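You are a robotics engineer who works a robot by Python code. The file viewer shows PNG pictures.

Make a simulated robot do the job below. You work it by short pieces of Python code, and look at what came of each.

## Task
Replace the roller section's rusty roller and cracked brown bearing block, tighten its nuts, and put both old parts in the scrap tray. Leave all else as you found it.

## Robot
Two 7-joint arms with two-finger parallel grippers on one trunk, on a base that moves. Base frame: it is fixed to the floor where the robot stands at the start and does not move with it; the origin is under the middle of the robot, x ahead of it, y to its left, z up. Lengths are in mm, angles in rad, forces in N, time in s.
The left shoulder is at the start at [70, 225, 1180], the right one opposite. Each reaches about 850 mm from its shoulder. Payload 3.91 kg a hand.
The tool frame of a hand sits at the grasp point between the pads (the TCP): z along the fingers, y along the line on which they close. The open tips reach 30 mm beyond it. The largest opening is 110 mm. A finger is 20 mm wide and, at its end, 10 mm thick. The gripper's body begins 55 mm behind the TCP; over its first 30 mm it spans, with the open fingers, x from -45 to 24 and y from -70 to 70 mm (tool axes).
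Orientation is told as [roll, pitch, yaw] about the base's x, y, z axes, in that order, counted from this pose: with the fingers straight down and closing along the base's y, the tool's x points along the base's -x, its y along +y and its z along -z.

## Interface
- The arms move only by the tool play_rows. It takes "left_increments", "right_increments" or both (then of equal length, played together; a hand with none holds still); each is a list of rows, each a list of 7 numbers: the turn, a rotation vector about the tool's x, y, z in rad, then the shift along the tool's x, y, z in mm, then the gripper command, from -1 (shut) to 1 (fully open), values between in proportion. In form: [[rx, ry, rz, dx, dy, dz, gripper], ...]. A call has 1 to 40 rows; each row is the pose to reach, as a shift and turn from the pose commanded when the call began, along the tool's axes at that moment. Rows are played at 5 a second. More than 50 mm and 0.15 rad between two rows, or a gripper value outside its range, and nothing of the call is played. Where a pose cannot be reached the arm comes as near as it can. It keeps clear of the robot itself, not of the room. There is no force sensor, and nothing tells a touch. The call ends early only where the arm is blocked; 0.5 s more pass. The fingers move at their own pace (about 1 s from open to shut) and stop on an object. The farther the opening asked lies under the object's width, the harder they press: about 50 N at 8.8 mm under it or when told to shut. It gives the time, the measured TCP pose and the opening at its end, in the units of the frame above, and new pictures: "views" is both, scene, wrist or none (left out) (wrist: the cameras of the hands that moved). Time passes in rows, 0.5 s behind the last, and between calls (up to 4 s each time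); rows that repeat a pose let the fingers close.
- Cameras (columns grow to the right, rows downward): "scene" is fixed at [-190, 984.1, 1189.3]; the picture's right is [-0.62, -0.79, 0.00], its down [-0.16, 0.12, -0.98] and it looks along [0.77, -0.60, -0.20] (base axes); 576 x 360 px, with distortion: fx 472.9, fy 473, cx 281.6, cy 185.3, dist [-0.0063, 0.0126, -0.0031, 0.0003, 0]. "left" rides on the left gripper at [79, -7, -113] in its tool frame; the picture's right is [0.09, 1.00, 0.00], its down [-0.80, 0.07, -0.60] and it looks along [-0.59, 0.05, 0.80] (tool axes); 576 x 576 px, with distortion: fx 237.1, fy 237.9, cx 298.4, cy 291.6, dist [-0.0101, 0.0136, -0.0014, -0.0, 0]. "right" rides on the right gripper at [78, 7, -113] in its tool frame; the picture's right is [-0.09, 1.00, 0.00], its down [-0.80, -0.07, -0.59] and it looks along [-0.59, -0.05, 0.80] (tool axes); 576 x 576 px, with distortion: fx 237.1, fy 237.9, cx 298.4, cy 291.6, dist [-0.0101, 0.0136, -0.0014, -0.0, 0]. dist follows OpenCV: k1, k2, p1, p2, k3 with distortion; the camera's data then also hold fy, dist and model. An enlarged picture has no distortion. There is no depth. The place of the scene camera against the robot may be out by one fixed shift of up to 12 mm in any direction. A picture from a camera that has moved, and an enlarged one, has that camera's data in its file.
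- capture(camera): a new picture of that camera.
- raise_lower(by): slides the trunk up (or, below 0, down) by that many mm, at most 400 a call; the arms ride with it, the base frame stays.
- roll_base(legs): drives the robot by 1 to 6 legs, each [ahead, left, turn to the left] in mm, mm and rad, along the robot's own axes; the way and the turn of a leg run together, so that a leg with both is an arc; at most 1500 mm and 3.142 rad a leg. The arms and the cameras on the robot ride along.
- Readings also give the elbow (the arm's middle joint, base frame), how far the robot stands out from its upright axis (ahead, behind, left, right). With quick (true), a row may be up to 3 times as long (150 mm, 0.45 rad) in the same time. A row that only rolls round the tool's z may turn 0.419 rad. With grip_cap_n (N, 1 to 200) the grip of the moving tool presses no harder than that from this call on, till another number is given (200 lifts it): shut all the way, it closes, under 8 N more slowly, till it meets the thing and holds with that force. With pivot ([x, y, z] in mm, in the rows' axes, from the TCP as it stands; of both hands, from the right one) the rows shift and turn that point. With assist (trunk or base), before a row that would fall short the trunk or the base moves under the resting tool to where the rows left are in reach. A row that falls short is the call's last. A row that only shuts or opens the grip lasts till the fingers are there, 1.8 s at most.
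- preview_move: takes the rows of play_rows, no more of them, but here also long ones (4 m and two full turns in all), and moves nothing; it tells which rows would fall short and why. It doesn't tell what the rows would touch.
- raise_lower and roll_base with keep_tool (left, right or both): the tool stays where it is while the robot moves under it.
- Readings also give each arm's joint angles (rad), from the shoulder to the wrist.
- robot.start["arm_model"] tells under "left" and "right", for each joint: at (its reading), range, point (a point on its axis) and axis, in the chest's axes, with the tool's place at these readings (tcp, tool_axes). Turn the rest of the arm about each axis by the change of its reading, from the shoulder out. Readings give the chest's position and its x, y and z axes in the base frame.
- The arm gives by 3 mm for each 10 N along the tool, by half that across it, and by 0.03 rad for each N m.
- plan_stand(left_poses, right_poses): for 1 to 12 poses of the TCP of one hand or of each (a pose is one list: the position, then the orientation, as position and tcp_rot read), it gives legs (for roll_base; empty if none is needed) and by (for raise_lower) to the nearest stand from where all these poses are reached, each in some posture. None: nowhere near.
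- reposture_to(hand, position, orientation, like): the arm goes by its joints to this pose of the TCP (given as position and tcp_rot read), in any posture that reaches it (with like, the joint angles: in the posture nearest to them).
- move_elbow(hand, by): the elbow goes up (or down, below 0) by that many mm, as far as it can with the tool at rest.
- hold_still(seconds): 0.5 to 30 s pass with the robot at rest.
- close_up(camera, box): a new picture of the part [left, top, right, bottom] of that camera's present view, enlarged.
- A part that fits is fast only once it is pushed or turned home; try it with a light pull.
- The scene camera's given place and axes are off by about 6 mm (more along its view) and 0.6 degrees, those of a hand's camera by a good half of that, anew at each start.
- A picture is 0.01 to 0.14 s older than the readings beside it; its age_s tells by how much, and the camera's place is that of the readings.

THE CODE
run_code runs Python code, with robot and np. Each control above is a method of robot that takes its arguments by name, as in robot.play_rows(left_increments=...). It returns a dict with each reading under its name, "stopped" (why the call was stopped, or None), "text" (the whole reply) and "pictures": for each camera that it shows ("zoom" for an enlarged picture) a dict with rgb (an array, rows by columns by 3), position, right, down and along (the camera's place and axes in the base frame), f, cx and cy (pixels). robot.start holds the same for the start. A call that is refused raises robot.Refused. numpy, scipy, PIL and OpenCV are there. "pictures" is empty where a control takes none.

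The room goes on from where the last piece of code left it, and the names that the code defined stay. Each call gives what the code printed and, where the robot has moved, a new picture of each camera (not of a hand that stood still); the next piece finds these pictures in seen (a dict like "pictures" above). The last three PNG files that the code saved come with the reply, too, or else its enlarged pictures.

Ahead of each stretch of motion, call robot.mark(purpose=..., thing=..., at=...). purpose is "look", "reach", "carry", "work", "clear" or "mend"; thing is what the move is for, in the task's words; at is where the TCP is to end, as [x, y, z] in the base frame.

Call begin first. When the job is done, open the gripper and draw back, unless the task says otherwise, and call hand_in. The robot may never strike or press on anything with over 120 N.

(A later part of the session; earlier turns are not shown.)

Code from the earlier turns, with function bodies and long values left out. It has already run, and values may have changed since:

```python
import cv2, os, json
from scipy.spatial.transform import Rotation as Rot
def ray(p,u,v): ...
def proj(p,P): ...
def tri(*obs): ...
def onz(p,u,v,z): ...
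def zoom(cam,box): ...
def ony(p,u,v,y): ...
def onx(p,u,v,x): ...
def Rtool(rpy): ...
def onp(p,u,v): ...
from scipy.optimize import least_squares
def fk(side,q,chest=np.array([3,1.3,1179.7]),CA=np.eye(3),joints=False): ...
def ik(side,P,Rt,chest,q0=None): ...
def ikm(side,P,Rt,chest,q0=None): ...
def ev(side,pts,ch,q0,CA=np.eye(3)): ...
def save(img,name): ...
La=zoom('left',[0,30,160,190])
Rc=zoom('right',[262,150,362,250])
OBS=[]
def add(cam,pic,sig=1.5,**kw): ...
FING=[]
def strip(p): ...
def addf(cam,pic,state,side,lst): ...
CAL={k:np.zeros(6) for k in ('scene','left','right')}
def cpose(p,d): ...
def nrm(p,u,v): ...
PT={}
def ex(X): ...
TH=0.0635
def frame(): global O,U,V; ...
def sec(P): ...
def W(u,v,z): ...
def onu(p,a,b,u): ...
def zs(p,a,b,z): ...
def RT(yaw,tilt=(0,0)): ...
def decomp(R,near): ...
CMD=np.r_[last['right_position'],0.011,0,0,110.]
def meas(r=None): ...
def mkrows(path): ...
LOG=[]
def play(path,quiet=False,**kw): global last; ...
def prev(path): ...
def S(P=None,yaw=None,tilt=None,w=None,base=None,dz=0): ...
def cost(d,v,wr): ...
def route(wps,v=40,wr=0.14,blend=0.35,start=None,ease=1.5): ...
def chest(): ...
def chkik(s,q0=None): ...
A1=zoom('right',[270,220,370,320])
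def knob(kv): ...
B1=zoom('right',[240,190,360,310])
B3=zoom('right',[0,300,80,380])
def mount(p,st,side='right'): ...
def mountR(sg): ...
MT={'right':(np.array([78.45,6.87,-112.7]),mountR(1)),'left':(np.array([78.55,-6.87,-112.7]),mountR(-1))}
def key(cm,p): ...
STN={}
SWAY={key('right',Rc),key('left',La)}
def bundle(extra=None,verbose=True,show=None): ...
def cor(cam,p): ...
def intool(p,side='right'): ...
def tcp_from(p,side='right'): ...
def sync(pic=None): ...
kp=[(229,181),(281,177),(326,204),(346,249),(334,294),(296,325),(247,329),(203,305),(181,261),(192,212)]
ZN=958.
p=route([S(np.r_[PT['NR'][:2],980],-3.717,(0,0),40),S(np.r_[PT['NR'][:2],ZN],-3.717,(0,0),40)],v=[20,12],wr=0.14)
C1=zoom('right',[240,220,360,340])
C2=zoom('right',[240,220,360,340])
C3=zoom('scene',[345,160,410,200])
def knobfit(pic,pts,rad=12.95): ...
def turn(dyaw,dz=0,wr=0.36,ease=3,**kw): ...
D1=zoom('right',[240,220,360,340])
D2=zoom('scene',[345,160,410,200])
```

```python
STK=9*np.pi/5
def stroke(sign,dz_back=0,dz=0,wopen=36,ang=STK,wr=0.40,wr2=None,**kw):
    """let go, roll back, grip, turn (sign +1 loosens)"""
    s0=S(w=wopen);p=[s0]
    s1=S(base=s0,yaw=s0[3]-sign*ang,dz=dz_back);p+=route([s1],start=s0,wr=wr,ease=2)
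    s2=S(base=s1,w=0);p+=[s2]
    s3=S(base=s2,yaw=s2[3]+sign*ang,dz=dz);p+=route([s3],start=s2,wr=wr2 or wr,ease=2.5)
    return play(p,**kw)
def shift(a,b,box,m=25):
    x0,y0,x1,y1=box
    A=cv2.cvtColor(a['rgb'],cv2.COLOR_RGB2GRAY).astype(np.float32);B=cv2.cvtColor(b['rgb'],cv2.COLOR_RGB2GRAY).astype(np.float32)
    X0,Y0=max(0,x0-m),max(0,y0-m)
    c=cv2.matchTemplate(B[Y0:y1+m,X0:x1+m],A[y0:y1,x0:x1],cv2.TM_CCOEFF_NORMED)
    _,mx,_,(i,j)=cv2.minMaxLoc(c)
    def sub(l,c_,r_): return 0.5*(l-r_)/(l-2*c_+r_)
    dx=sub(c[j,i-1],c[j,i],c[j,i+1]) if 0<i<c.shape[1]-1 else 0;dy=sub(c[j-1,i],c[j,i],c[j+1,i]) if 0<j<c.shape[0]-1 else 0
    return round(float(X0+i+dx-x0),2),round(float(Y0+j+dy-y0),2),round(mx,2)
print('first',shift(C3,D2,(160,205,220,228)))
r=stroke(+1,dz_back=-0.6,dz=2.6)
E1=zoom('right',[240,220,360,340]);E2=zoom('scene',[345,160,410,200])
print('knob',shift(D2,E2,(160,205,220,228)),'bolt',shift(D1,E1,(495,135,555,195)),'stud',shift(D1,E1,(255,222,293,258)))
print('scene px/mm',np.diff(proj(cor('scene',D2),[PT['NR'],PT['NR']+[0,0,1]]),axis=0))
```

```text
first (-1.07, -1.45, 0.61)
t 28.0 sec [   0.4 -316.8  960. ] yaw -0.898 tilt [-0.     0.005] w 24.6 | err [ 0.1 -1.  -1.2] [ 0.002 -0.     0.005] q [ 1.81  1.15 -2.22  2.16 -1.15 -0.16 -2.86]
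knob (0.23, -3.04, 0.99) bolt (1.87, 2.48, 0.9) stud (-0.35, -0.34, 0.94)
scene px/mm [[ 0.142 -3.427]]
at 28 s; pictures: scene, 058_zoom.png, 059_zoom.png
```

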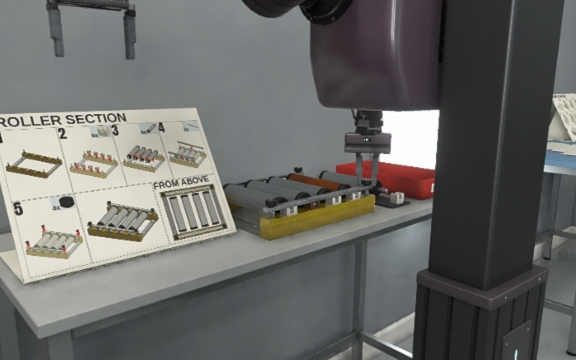

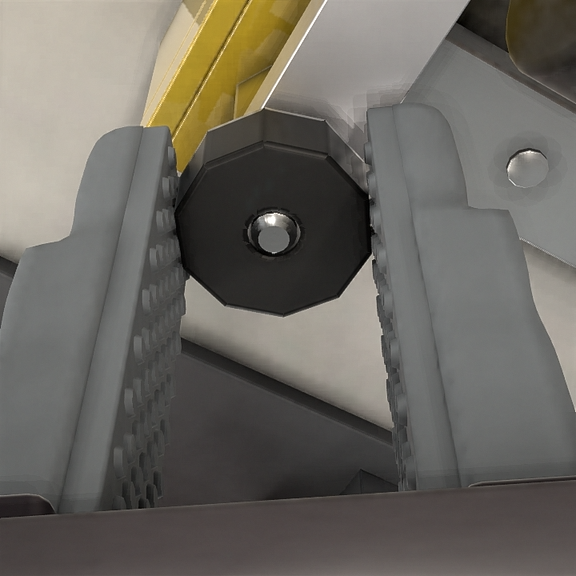

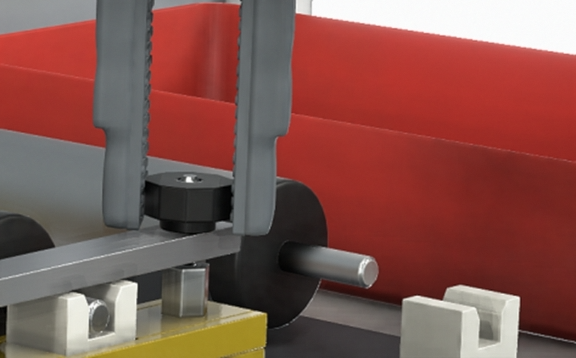

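```python
rise=1.35;prevS=E2
for i in range(3):
    zb=ZN+rise-CMD[2]
    r=stroke(+1,dz_back=zb,dz=2.6)
    cur=zoom('scene',[345,160,410,200])
    d=-shift(prevS,cur,(160,200-int(3.43*(rise-1.35)),220,222-int(3.43*(rise-1.35))))[1]/3.43
    prevS=cur;print('rise this stroke %.2f'%d)
    if d>1.4 or d<0.5 or r['stopped']: break
    rise+=0.9
E1=zoom('right',[240,220,360,340])
```

```text
t 36.5 sec [   0.4 -316.7  961.6] yaw -0.905 tilt [-0.003 -0.001] w 24.4 | err [ 0.1 -0.9 -0.4] [-0.005 -0.003 -0.001] q [ 1.82  1.16 -2.22  2.17 -1.17 -0.15 -2.85]
rise this stroke 0.85
t 45.3 sec [   0.3 -315.7  962.2] yaw -0.897 tilt [-0.001  0.001] w 23.2 | err [-0.   0.1 -0.6] [ 0.003 -0.001  0.001] q [ 1.78  1.16 -2.18  2.16 -1.17 -0.16 -2.86]
rise this stroke 0.88
t 54.2 sec [   0.3 -315.6  963.4] yaw -0.898 tilt [-0.001 -0.001] w 23.2 | err [-0.   0.2 -0.4] [ 0.002 -0.001 -0.001] q [ 1.82  1.17 -2.19  2.17 -1.18 -0.14 -2.86]
rise this stroke 2.09
at 54 s; pictures: scene, right, 064_zoom.png, 066_zoom.png, 067_zoom.png
```

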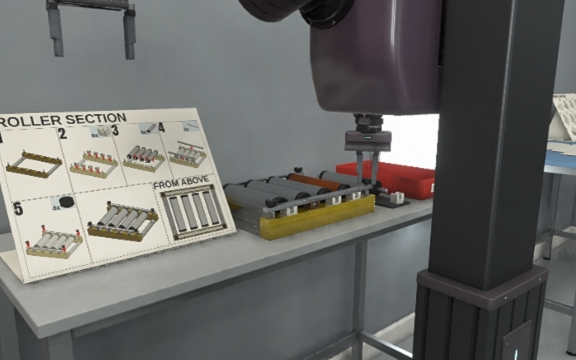

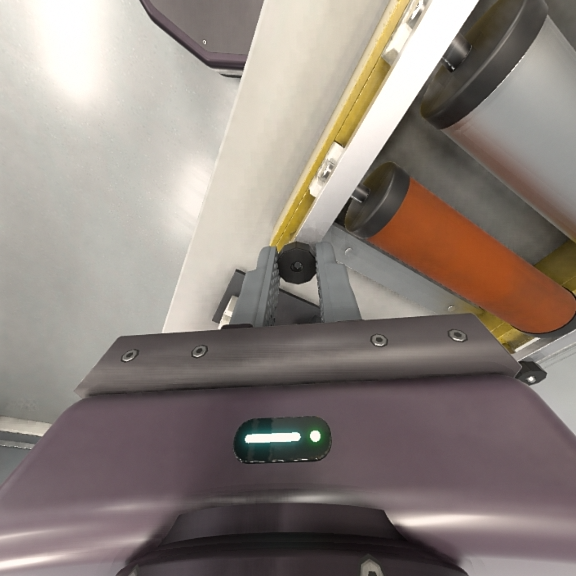

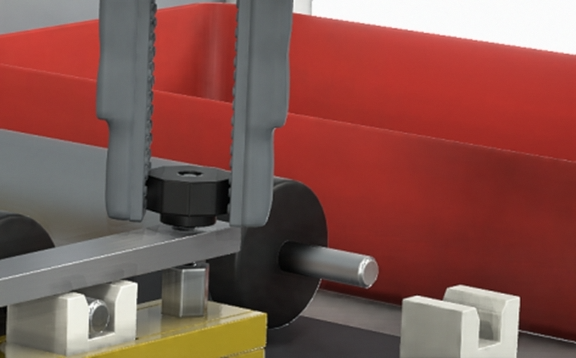

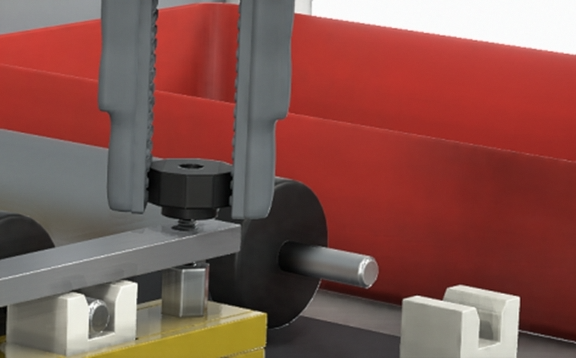

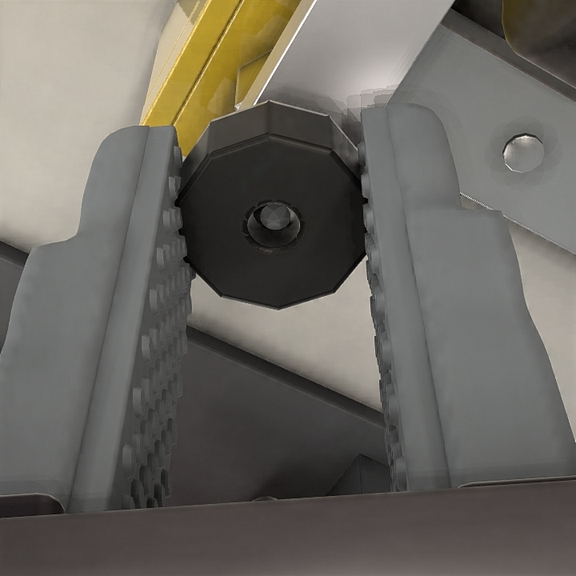

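```python
print(knobfit(E1,[(270,138),(332,151),(364,200),(366,240),(333,294),(279,310),(221,301),(187,262),(183,205),(212,157)]))
print('edge',[zs(cor('right',A1),*q,861.2).round(1) for q in [(0,215),(170,576)]],[zs(cor('right',B3),*q,861.2).round(1) for q in [(152,576),(576,420)]])
STUD={'NR':CMD[:2].copy()};ZB=861.8
YU=TH-np.pi/2
PARK={'NR':S(W(-15,-362,892.6),YU)}
robot.mark(purpose='carry',thing='near right nut',at=list(PARK['NR'][:3]))
r=play(route([S(dz=6)],v=5,ease=1))
cur=zoom('scene',[345,160,410,200]);d=shift(prevS,cur,(160,186,220,208),m=35);print(d)
if -d[1]/3.43>4:
    up=S();up[2]=988
    ov=S(base=PARK['NR']);ov[2]=988
    p=route([up,ov,S(base=PARK['NR'],dz=15),PARK['NR']],v=[15,25,30,8])
    r=play(p)
    F1=zoom('right',[220,200,380,360]);F2=zoom('scene',[350,170,415,210])
```

```text
(array([-2.045, -0.178, 21.002,  0.034]), np.float64(1.5))
edge [array([ -76.8, -338.6,  861.2]), array([ -76.9, -475.6,  861.2])] [array([-78.4, 233.9, 861.2]), array([-78.2,  88.6, 861.2])]
t 55.0 sec [  -1.6 -315.7  969.6] yaw -0.900 tilt [ 0.    -0.002] w 23.2 | err [-1.9 -0.1 -0.1] [ 0.     0.    -0.002] q [ 1.83  1.18 -2.18  2.18 -1.2  -0.13 -2.85]
(0.68, -18.36, 0.96)
t 57.9 sec [ -15.8 -361.   893.9] yaw -1.504 tilt [ 0.001 -0.001] w 23.2 | err [-0.8  0.9  1.3] [ 0.003  0.001 -0.001] q [ 1.58  1.27 -2.18  2.04 -1.01 -0.26 -2.51]
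at 58 s; pictures: scene, right, 070_zoom.png, 072_zoom.png, 073_zoom.png
```

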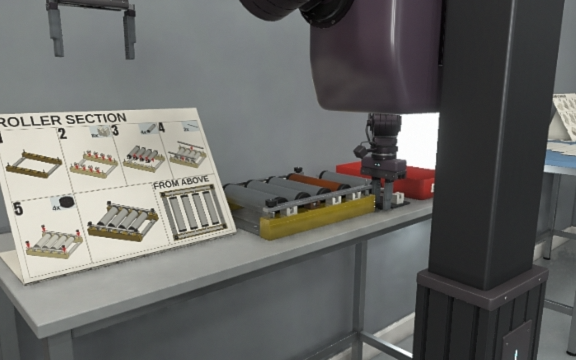

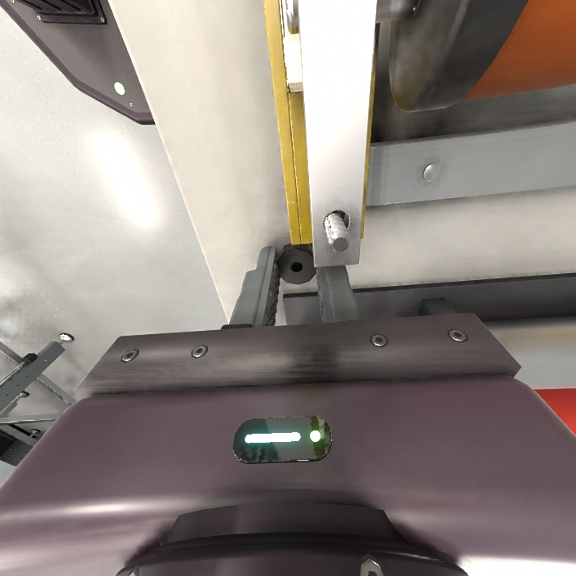

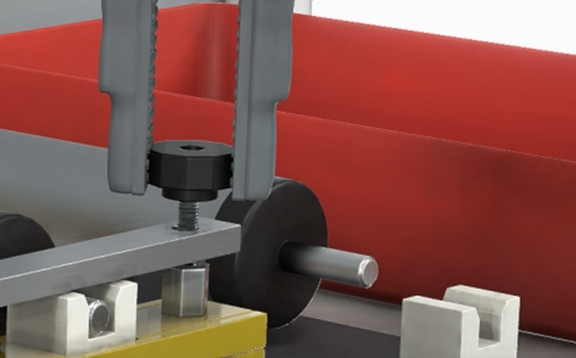

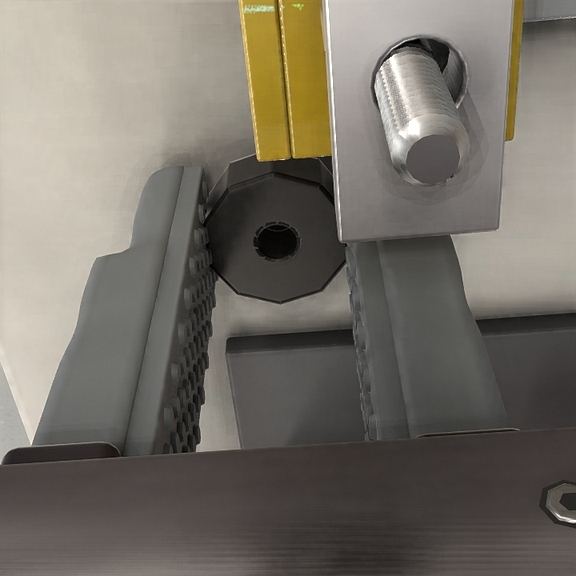

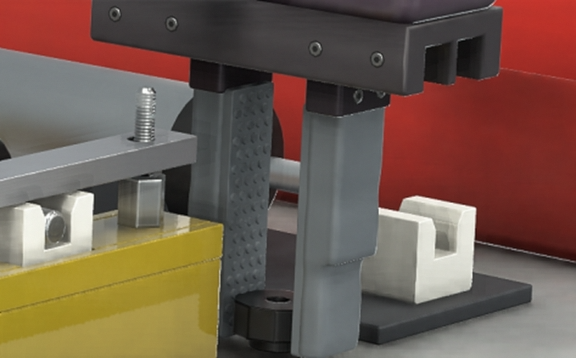

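```python
F1n=F1
add('right',F1,NR=(433,160))
kp3=[(23,367),(43,345),(93,341),(156,356),(214,389),(238,426),(221,447),(168,450),(103,432),(49,402)]
print(knob(np.array([onz(cor('right',B3),*q,940.4) for q in kp3])))
robot.mark(purpose='clear',thing='near right nut',at=list(CMD[:3]+[0,0,100]))
r=play([S(w=36)]+route([S(w=36,dz=60)],start=S(w=36),v=30,ease=1),quiet=True)
robot.mark(purpose='reach',thing='near left nut',at=list(np.r_[PT['NL'][:2],ZN]))
yN=0.06-9*np.pi/5
a_=S();a_[2]=1005
b_=S(np.r_[PT['NL'][:2],1005],yN,w=40)
c_=S(base=b_);c_[2]=985
p=route([a_,b_,c_],v=[35,40,20],wr=0.33)
print(len(p))
try: r=play(p)
except robot.Refused as e: print('refused',e)
G1=zoom('right',[240,200,360,320])
```

```text
(array([580.33 , 412.075, 940.4  ]), np.float64(12.863125000029552), np.float64(0.05864078972733947))
17
refused row 3 steps farther than a row can; nothing moved
at 60 s; pictures: scene, right, 077_zoom.png
```

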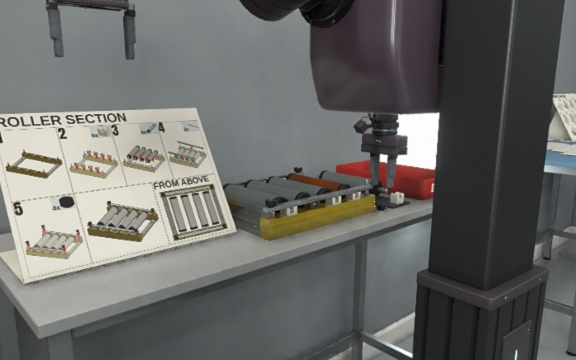

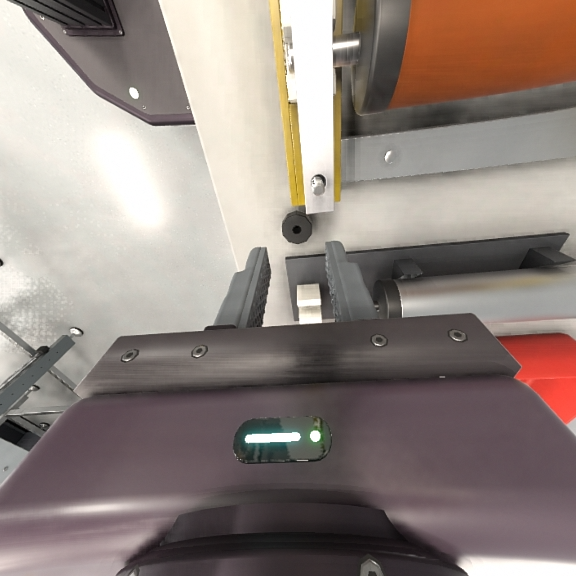

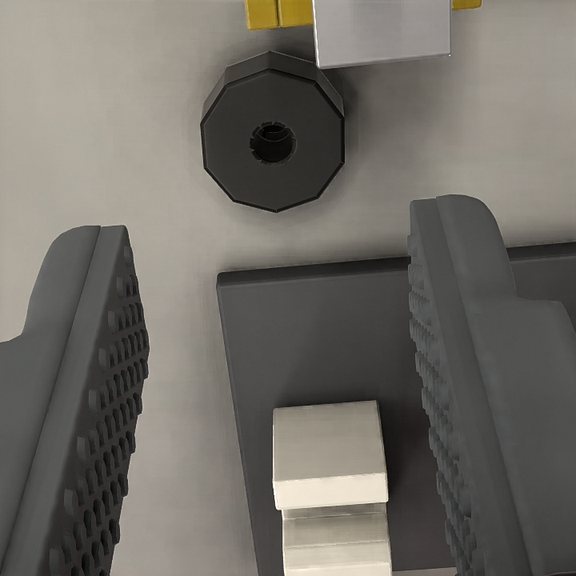

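```python
G0=G1
add('right',G0,mat2=(218,285),sbNL=(274,482),sbFL=(387,472),sbNLb=(274,409),sbFLb=(377,400))
p=route([a_,b_,c_],v=[35,40,20],wr=0.146)
print(len(p))
r=play(p)
G1=zoom('right',[240,200,360,320])
print(proj(cor('right',G1),PT['NL']))
```

```text
32
t 67.3 sec [ -0.5   1.1 986. ] yaw -5.596 tilt [-0.005  0.002] w 39.9 | err [-0.5  1.1  1. ] [-0.001 -0.005  0.002] q [ 1.7   0.07 -1.92  1.88 -1.22  0.03  2.69]
[[280.221 230.782]]
at 67 s; pictures: scene, right, 080_zoom.png
```

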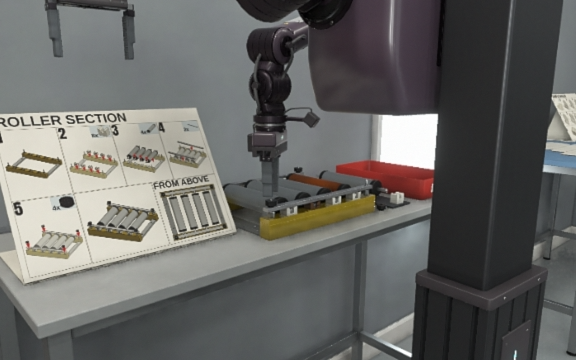

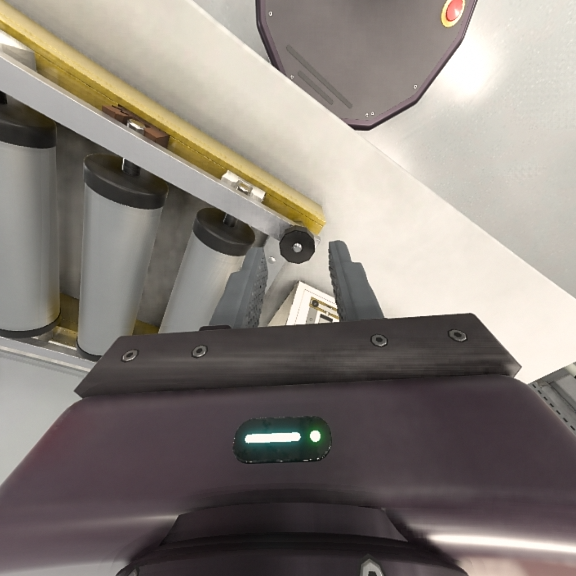

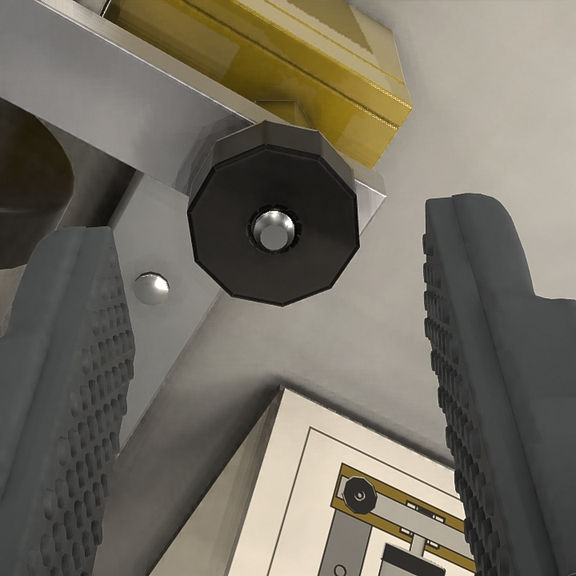

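```python
add('right',G1,NL=(274,237),railNL=(412,108),bolt1=(152,288),bBR=(284,388))
kp=[(267,148),(321,156),(355,192),(359,243),(332,286),(283,306),(232,296),(194,261),(190,210),(216,167)]
print(knobfit(G1,kp))
t=onz(intool(G1),274,237,14.6+27);print(t)
off=RT(CMD[3])@np.r_[t[:2],0];print(off)
STUD['NL']=CMD[:2]+off[:2]
r=play(route([S(np.r_[STUD['NL'],975]),S(np.r_[STUD['NL'],ZN])],v=[12,12])+[S(np.r_[STUD['NL'],ZN],w=0)])
H0=zoom('right',[240,220,360,340]);H1=zoom('scene',[245,180,310,220])
```

```text
(array([-0.289, -0.063, 45.582, -0.012]), np.float64(0.53))
[ 0.288 -0.114 41.6  ]
[-0.15  -0.271  0.   ]
t 69.2 sec [ -0.1   0.2 958. ] yaw -5.594 tilt [-0.001  0.002] w 24.2 | err [0.  0.5 0. ] [ 0.001 -0.001  0.002] q [ 1.65  0.06 -1.96  1.85 -1.18 -0.03  2.66]
at 69 s; pictures: scene, right, 083_zoom.png, 084_zoom.png
```

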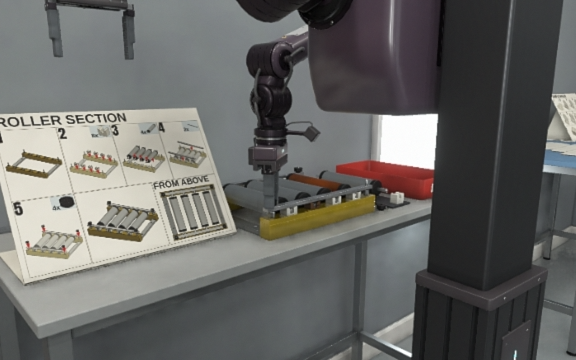

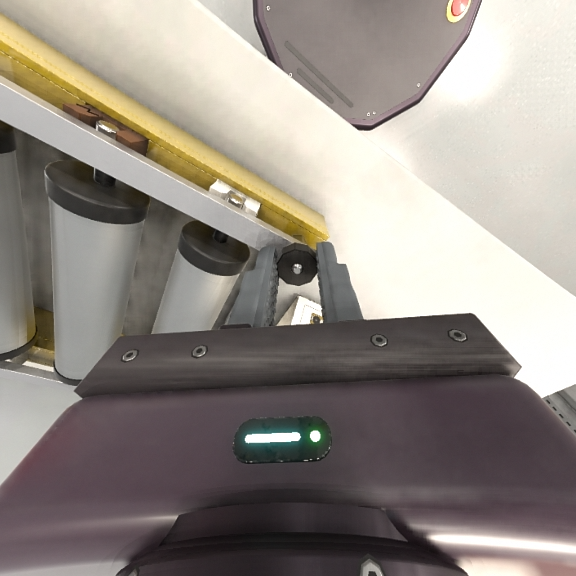

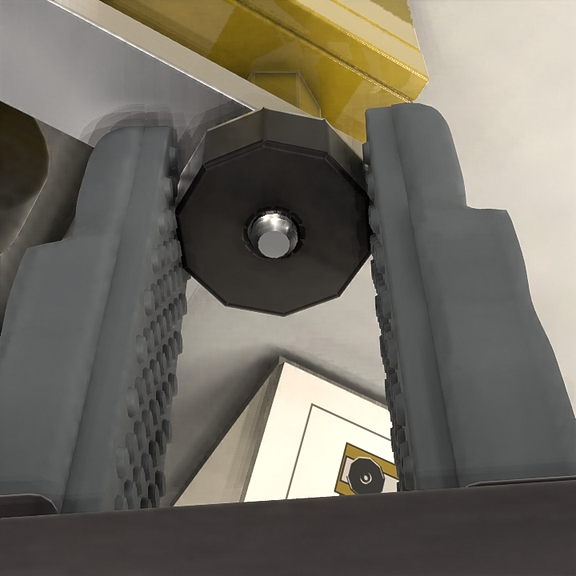

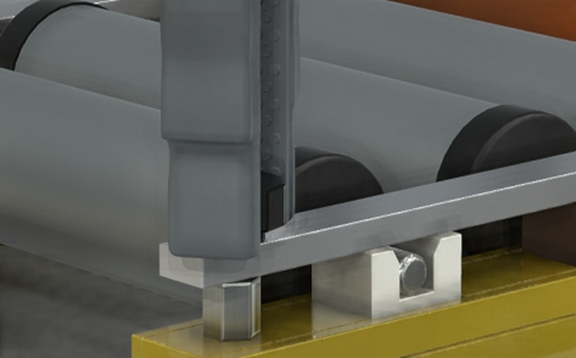

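```python
robot.mark(purpose='work',thing='near left nut',at=list(np.r_[STUD['NL'],ZN+5]))
p=route([S(yaw=CMD[3]+0.5,dz=0.1),S(yaw=CMD[3]+5.54,dz=1.2)],wr=0.38,ease=4)
r=play(p);rise=5.54/2/np.pi
hs=[zoom('scene',[245,180,310,220])]
for i in range(3):
    r=stroke(+1,dz_back=ZN+rise-CMD[2],dz=1.2 if i<2 else 3.0);rise+=0.9
    hs.append(zoom('scene',[245,180,310,220]))
    if r['stopped']: break
H2=zoom('right',[240,220,360,340])
```

```text
t 73.4 sec [ -0.8   1.2 958.6] yaw -0.054 tilt [-0.001  0.   ] w 24.2 | err [-0.7  1.5 -0.6] [ 0.001 -0.001  0.   ] q [ 2.01 -0.16 -2.29  1.91 -0.7   0.18 -2.66]
t 82.2 sec [ -0.5   1.2 960.2] yaw -0.056 tilt [-0.001  0.   ] w 23.1 | err [-0.4  1.5  0.1] [-0.001 -0.001  0.   ] q [ 2.02 -0.16 -2.29  1.91 -0.7   0.18 -2.66]
t 91.0 sec [  0.3   0.3 960.1] yaw -0.056 tilt [-0.001 -0.001] w 23.5 | err [ 0.4  0.6 -0.9] [-0.001 -0.001 -0.001] q [ 2.03 -0.16 -2.29  1.92 -0.7   0.19 -2.65]
t 99.9 sec [  0.5  -0.  962.8] yaw -0.058 tilt [-0.001 -0.001] w 24.5 | err [ 0.6  0.3 -0.9] [-0.003 -0.001 -0.001] q [ 2.02 -0.16 -2.28  1.92 -0.71  0.18 -2.65]
at 100 s; pictures: scene, right, 091_zoom.png, 093_zoom.png, 094_zoom.png
```

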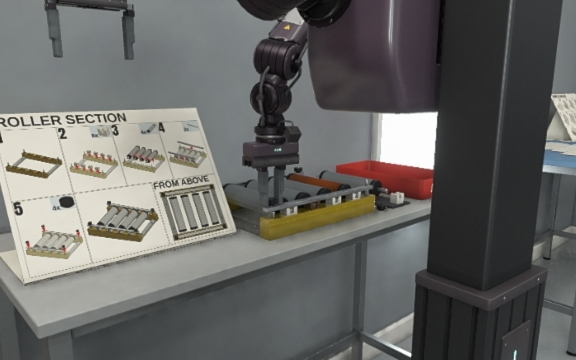

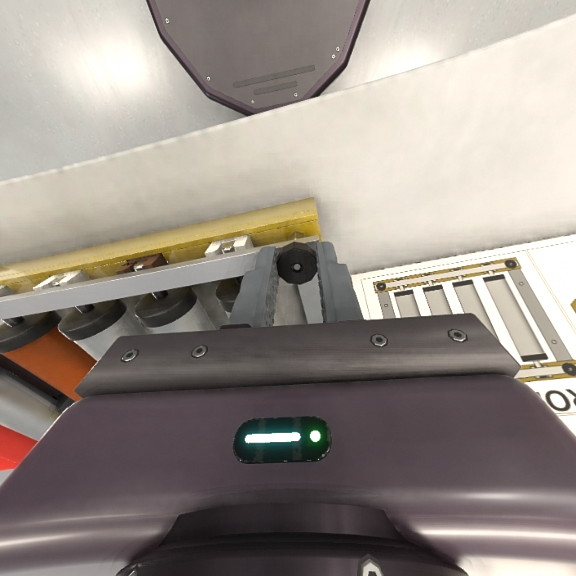

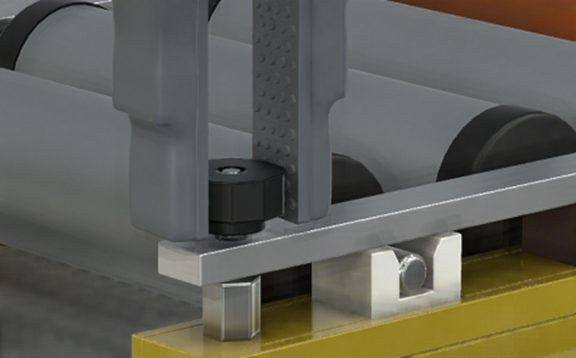

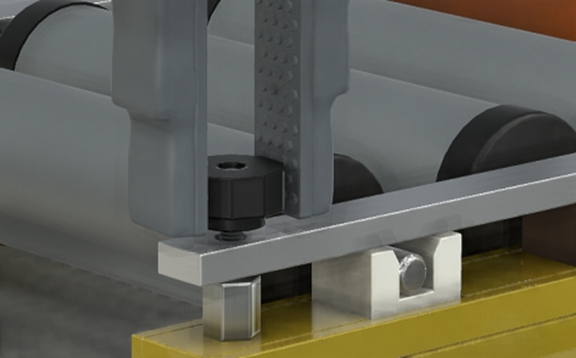

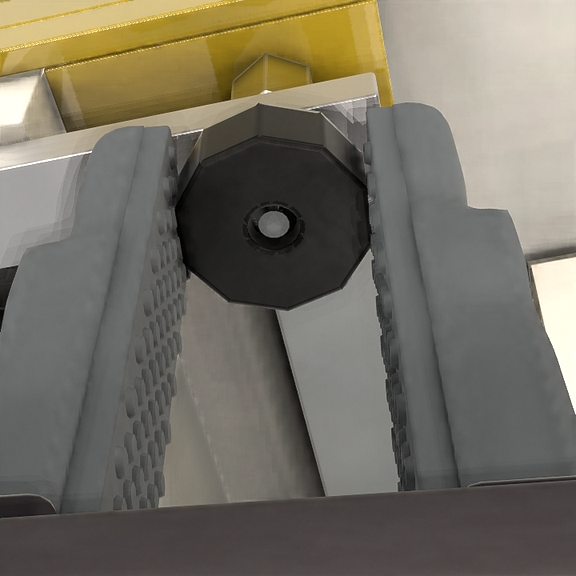

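```python
print([shift(hs[i],hs[i+1],(210,int(190-3.8*i),275,int(228-3.8*i))) for i in range(3)])
r=stroke(+1,dz_back=ZN+rise-CMD[2],dz=3.2,ang=6*np.pi/5)
hs.append(zoom('scene',[245,180,310,220]))
print(shift(hs[3],hs[4],(210,178,275,216)))
H2=zoom('right',[240,220,360,340])
```

```text
[(2.0, -4.02, 0.88), (-1.64, -3.1, 0.94), (0.06, -2.26, 0.85)]
t 106.7 sec [ -1.1  -0.9 967.7] yaw -0.056 tilt [-0.002 -0.003] w 23.0 | err [-0.9 -0.7  2.9] [-0.001 -0.002 -0.003] q [ 2.05 -0.17 -2.29  1.93 -0.69  0.2  -2.64]
(2.49, -16.82, 0.8)
at 107 s; pictures: scene, right, 097_zoom.png, 098_zoom.png
```

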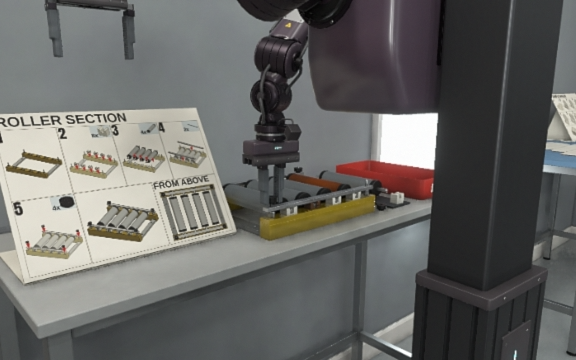

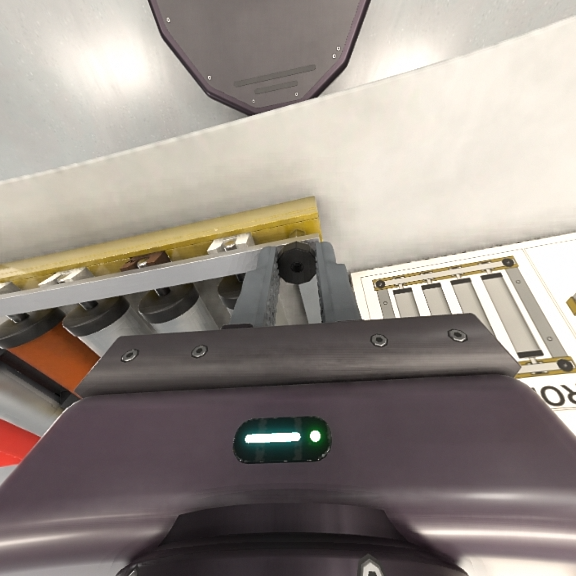

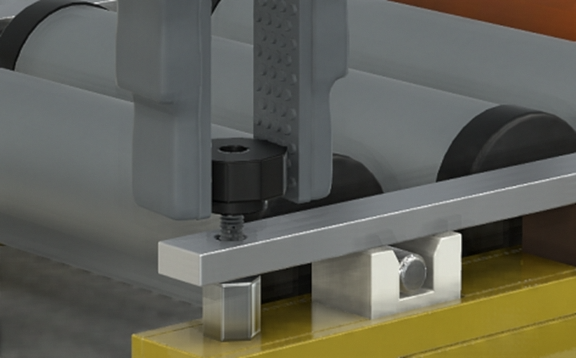

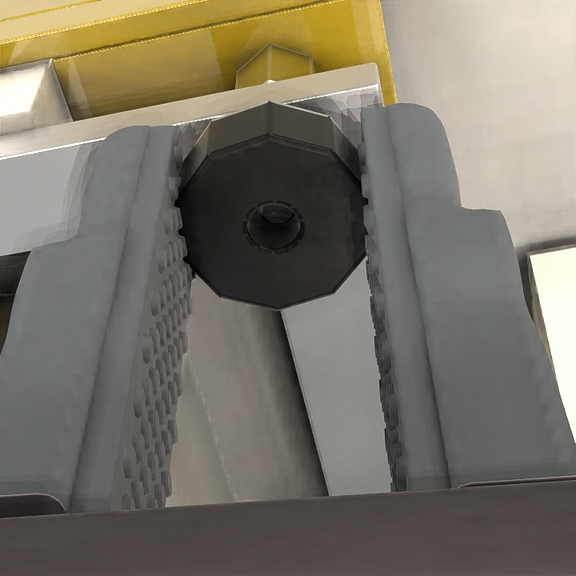

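```python
PARK['NL']=S(W(-15,80,892.6),-0.25)
print(chkik(PARK['NL']))
robot.mark(purpose='carry',thing='near left nut',at=list(PARK['NL'][:3]))
def carry(target,zsafe,vup=15,v=35,vdown=30,vlast=8,slow=15,wr=0.146,ease=1.5):
    up=S();up[2]=zsafe
    ov=S(base=target);ov[2]=zsafe
    return route([up,ov,S(base=target,dz=slow),target],v=[vup,v,vdown,vlast],wr=wr,ease=ease)
p=carry(PARK['NL'],990)
prev(p)
```

```text
(array([ 1.48, -0.23, -2.04,  1.51, -1.11, -0.06, -2.7 ]), np.float64(0.0), np.float64(0.17))
every row is in reach
at 107 s; pictures: scene
```

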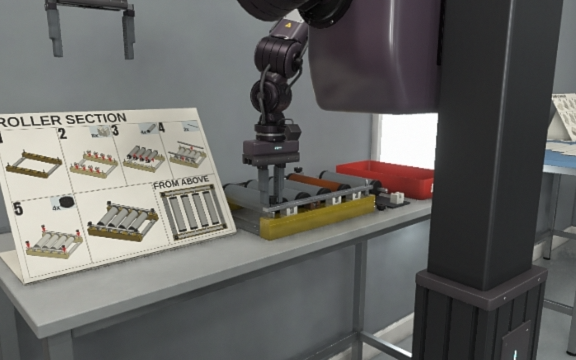

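```python
r=play(p)
I1=zoom('right',[240,220,360,340]);I2=zoom('scene',[205,210,270,250])
```

```text
t 109.1 sec [-15.7  79.8 894.9] yaw -0.246 tilt [ 0.    -0.002] w 23.0 | err [-0.7 -0.3  2.3] [ 0.004  0.    -0.002] q [ 1.61 -0.3  -2.14  1.56 -0.99  0.04 -2.6 ]
at 109 s; pictures: scene, right, 103_zoom.png, 104_zoom.png
```

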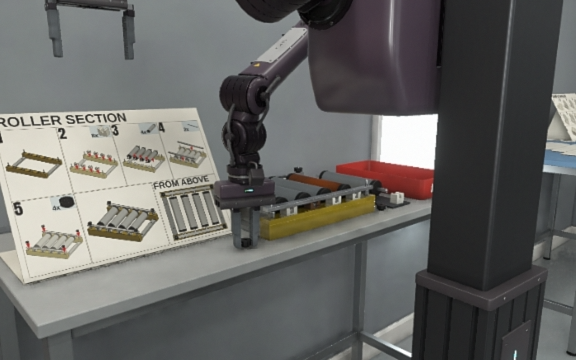

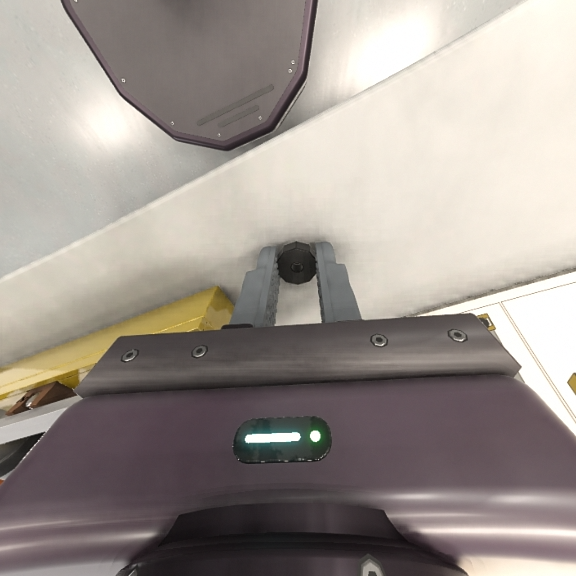

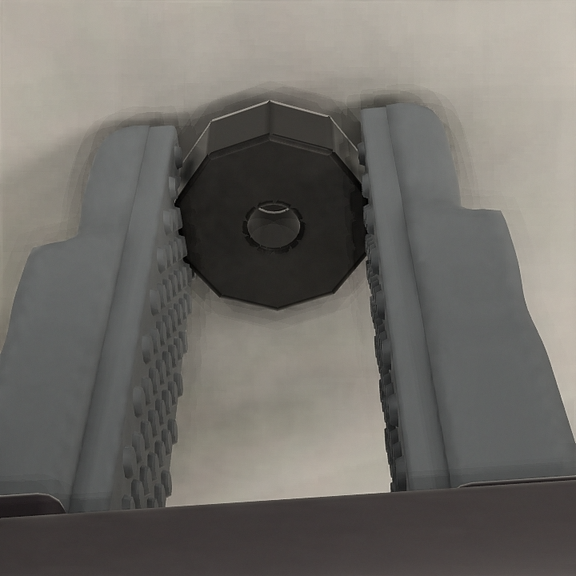

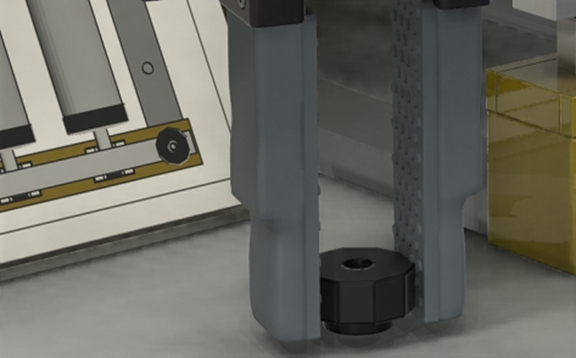

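```python
I1n=I1
print({k:sec(np.r_[v,0]).round(2) for k,v in STUD.items()})
d=STUD['NL']-STUD['NR'];THc=np.arctan2(-d[0],d[1]);print(THc,np.linalg.norm(d))
TH=THc;frame();YU=TH-np.pi/2
mid=(STUD['NL']+STUD['NR'])/2
robot.mark(purpose='clear',thing='near left nut',at=list(CMD[:3]+[0,0,60]))
r=play([S(w=36)]+route([S(w=36,dz=55)],start=S(w=36),v=30,ease=1),quiet=True)
robot.mark(purpose='reach',thing='near bar',at=list(np.r_[mid,949]))
a_=S();a_[2]=995
b_=S(np.r_[mid,995],YU,w=28)
r=play(route([a_,b_,S(base=b_,dz=-15)],v=[30,35,15],wr=0.146))
J1=zoom('right',[230,130,370,270]);J2=zoom('right',[230,200,370,340]);J3=zoom('right',[210,0,370,160])
```

```text
{'NR': array([   0.36, -315.79,    0.  ]), 'NL': array([-0.17, -0.26,  0.  ])}
0.06517208359729014 315.5309032385987
t 113.7 sec [   1.7 -157.6  979.4] yaw -1.504 tilt [0.001 0.001] w 29.1 | err [ 1.8  0.5 -0.6] [0.002 0.001 0.001] q [ 1.75  0.62 -2.04  2.18 -1.18 -0.08 -1.68]
at 114 s; pictures: scene, right, 108_zoom.png, 109_zoom.png, 110_zoom.png
```

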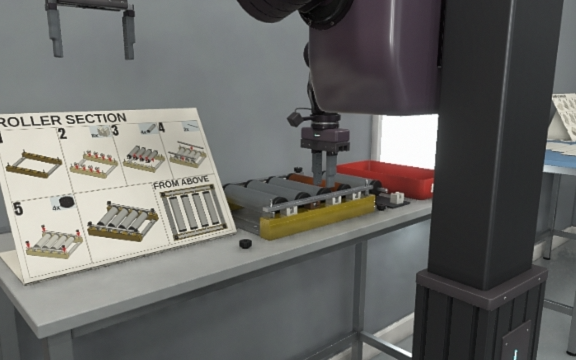

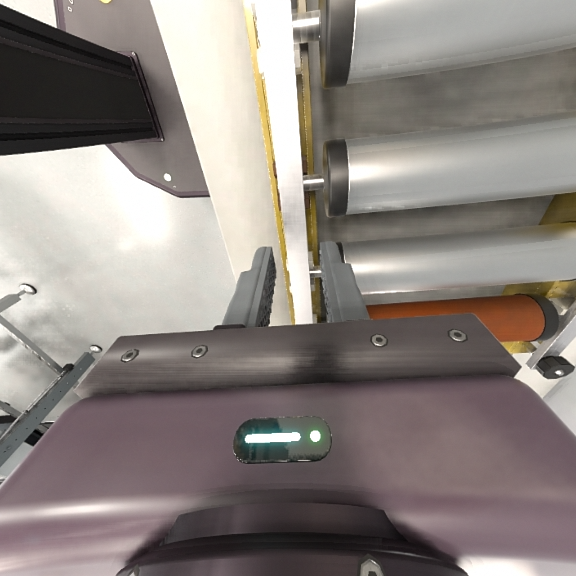

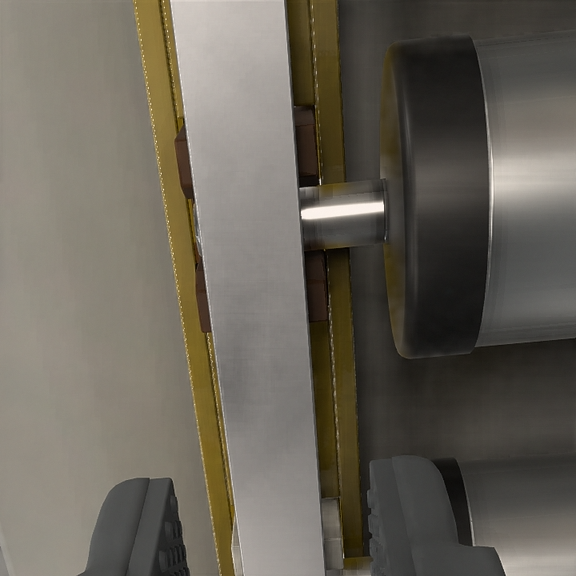

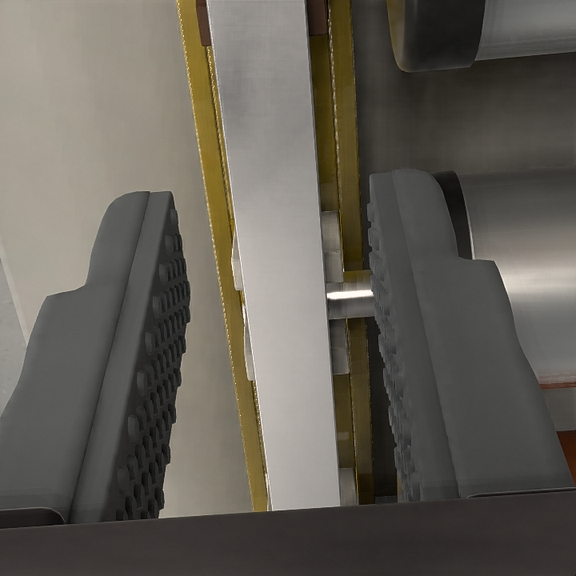

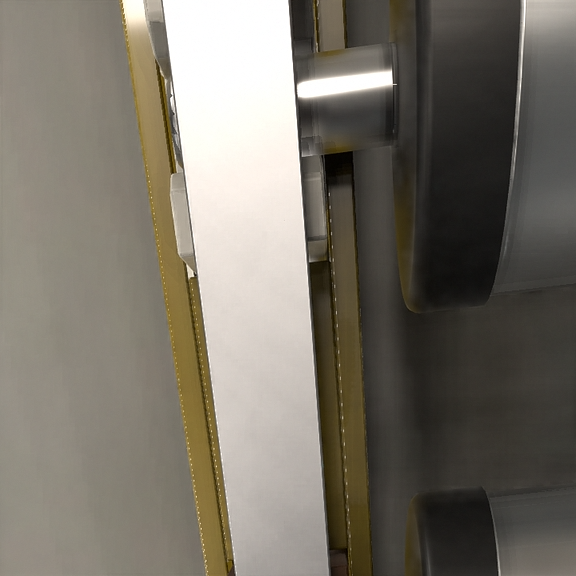

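```python
def incmd(p,c=None):
    c=CMD if c is None else c
    q=intool(p);R_=RT(c[3],c[4:6])
    q['position']=c[:3]+R_@q['position']
    for k in ('right','down','along'): q[k]=R_@q[k]
    return q
cJ=CMD.copy();J0=seen['right']
for nm,fn in (('cmd',lambda p:incmd(p)),('read',lambda p:cor('right',p))):
    j1,j2,j3=fn(J1),fn(J2),fn(J3)
    print(nm,'bar',[zs(p_,*q,926.5).round(1)[:2] for p_,q in [(j3,(163,0)),(j3,(290,0)),(j1,(191,150)),(j1,(296,150)),(j2,(272,510)),(j2,(338,507))]])
    print(' brown top',[zs(j1,*q,918).round(1)[:2] for q in [(175,136),(314,125),(201,331),(327,320)]])
    print(' axle2',[zs(j1,*q,912.3).round(1)[:2] for q in [(385,181),(385,243)]],'cap2',[zs(j1,*q,912.3).round(1)[:2] for q in [(400,43),(410,358),(570,30),(570,340)]])
K1=zoom('right',[516,335,576,395]);K2=zoom('right',[440,90,576,226])
```

```text
cmd bar [array([ -8.1, -41.7]), array([  7.6, -43.1]), array([  -8.2, -107.3]), array([   7.3, -108.7]), array([  -9.1, -240.7]), array([   6. , -241.1])]
 brown top [array([ -11.2, -106.4]), array([  10.3, -106.8]), array([ -11.4, -136.5]), array([  10.4, -136.6])]
 axle2 [array([  21.5, -116.8]), array([  21.2, -126.4])] cap2 [array([ 24.3, -97.8]), array([  25.2, -146.6]), array([ 50. , -98.5]), array([  53.9, -145.9])]
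read bar [array([ -7.7, -43.3]), array([  7.8, -44.7]), array([  -7.9, -108.1]), array([   7.5, -109.5]), array([  -8.9, -240.1]), array([   6.1, -240.4])]
 brown top [array([ -10.9, -107.2]), array([  10.4, -107.7]), array([ -11.1, -137. ]), array([  10.5, -137.1])]
 axle2 [array([  21.4, -117.5]), array([  21.1, -127. ])] cap2 [array([ 24.2, -98.7]), array([  25.1, -147. ]), array([ 49.6, -99.4]), array([  53.5, -146.3])]
at 114 s; pictures: 112_zoom.png, 113_zoom.png
```

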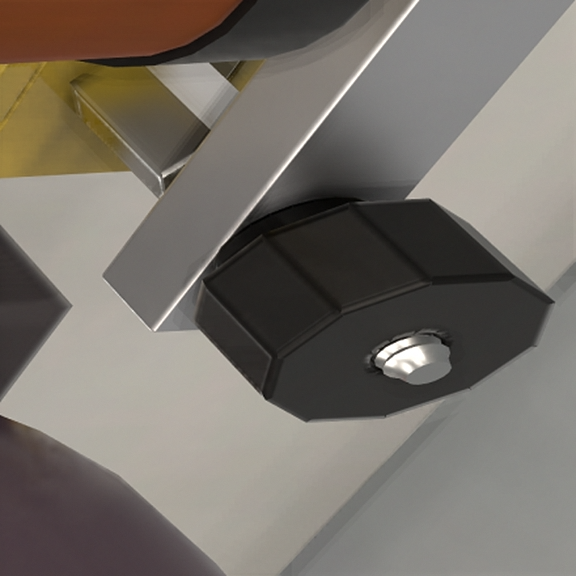

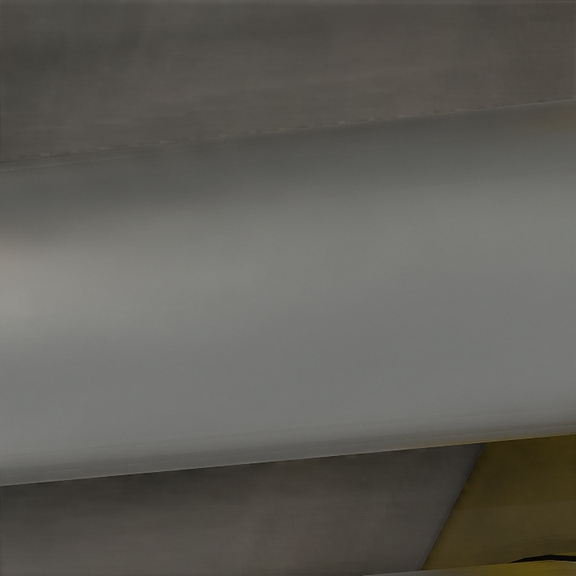

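```python
add('right',K1,FR=(431,374))
print('back edge',[zs(cor('right',K1),*q,861.2).round(1) for q in [(282,576),(576,268)]])
BAR={'N':S(W(-0.6,-157.8,949.3),YU-0.003,w=26)}
r=play(route([S(base=BAR['N'],dz=15),BAR['N']],v=[15,12])+[S(base=BAR['N'],w=0)])
M0=zoom('right',[230,200,370,340]);M1=zoom('scene',[250,150,385,235])
robot.mark(purpose='carry',thing='near bar',at=list(W(-50,-157.8,891.5)))
r=play(route([S(dz=12),S(dz=34)],v=[6,12]))
M2=zoom('scene',[250,150,385,235])
```

```text
back edge [array([ 393.8, -509.3,  861.2]), array([ 393.5, -420.3,  861.2])]
t 115.6 sec [  -0.9 -157.8  951. ] yaw -1.513 tilt [-0.003  0.004] w 15.3 | err [-0.3  0.   1.7] [-0.004 -0.003  0.004] q [ 1.69  0.59 -2.09  2.13 -1.13 -0.15 -1.71]
t 117.3 sec [   0.4 -157.6  984.2] yaw -1.513 tilt [-0.003  0.004] w 15.3 | err [1.  0.3 0.9] [-0.004 -0.003  0.004] q [ 1.76  0.61 -2.04  2.18 -1.19 -0.08 -1.67]
at 117 s; pictures: scene, right, 115_zoom.png, 116_zoom.png, 118_zoom.png
```

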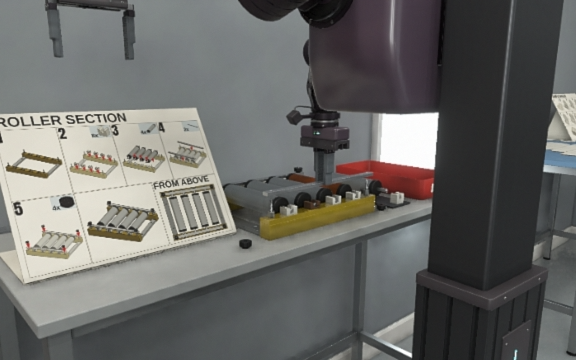

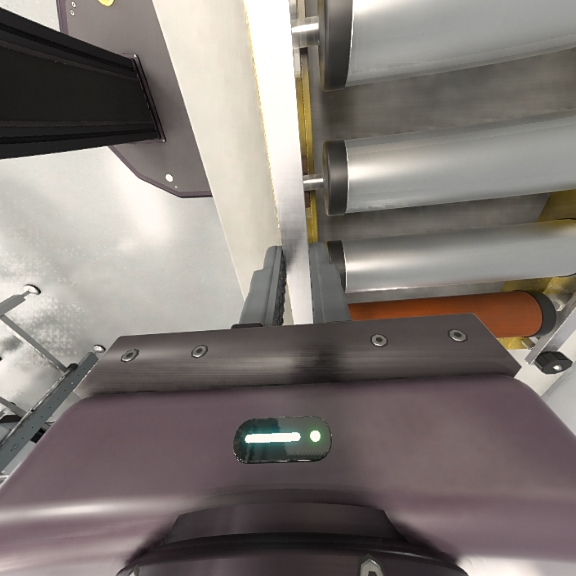

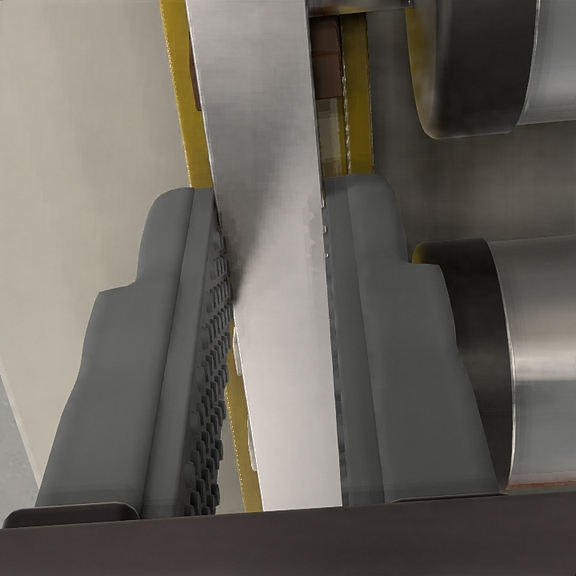

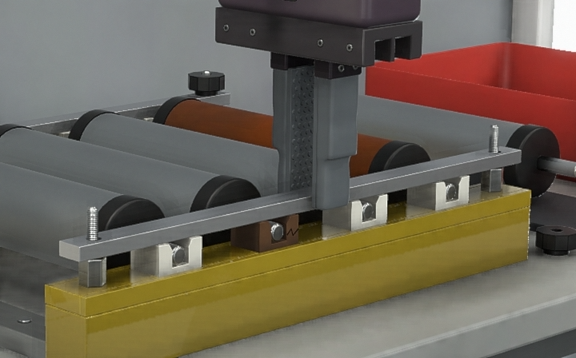

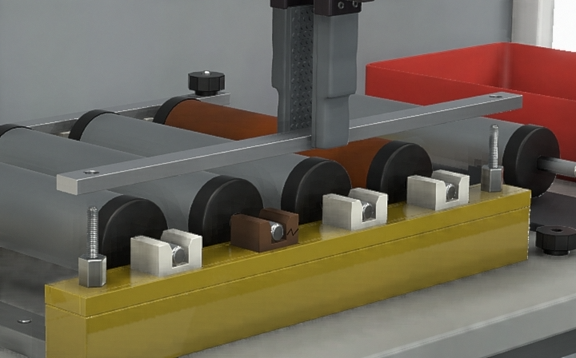

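```python
REF={'N':(zoom('scene',[255,183,300,225]),zoom('scene',[350,163,390,200]),zoom('right',[230,0,370,340]))}
PARK['barN']=S(base=BAR['N'],P=W(-50,-157.8,891.6),w=0)
ov=S(base=PARK['barN']);ov[2]=CMD[2]
r=play(route([ov,S(base=PARK['barN'],dz=14),PARK['barN']],v=[20,28,7]))
M3=zoom('scene',[255,175,400,265]);M4=zoom('right',[230,200,370,340])
```

```text
t 119.5 sec [ -49.  -159.2  892.5] yaw -1.513 tilt [-0.003  0.004] w 15.3 | err [ 1.1 -1.4  0.9] [-0.004 -0.003  0.004] q [ 1.54  0.56 -2.19  2.15 -1.03 -0.35 -1.69]
at 119 s; pictures: scene, right, 122_zoom.png, 124_zoom.png, 125_zoom.png
```

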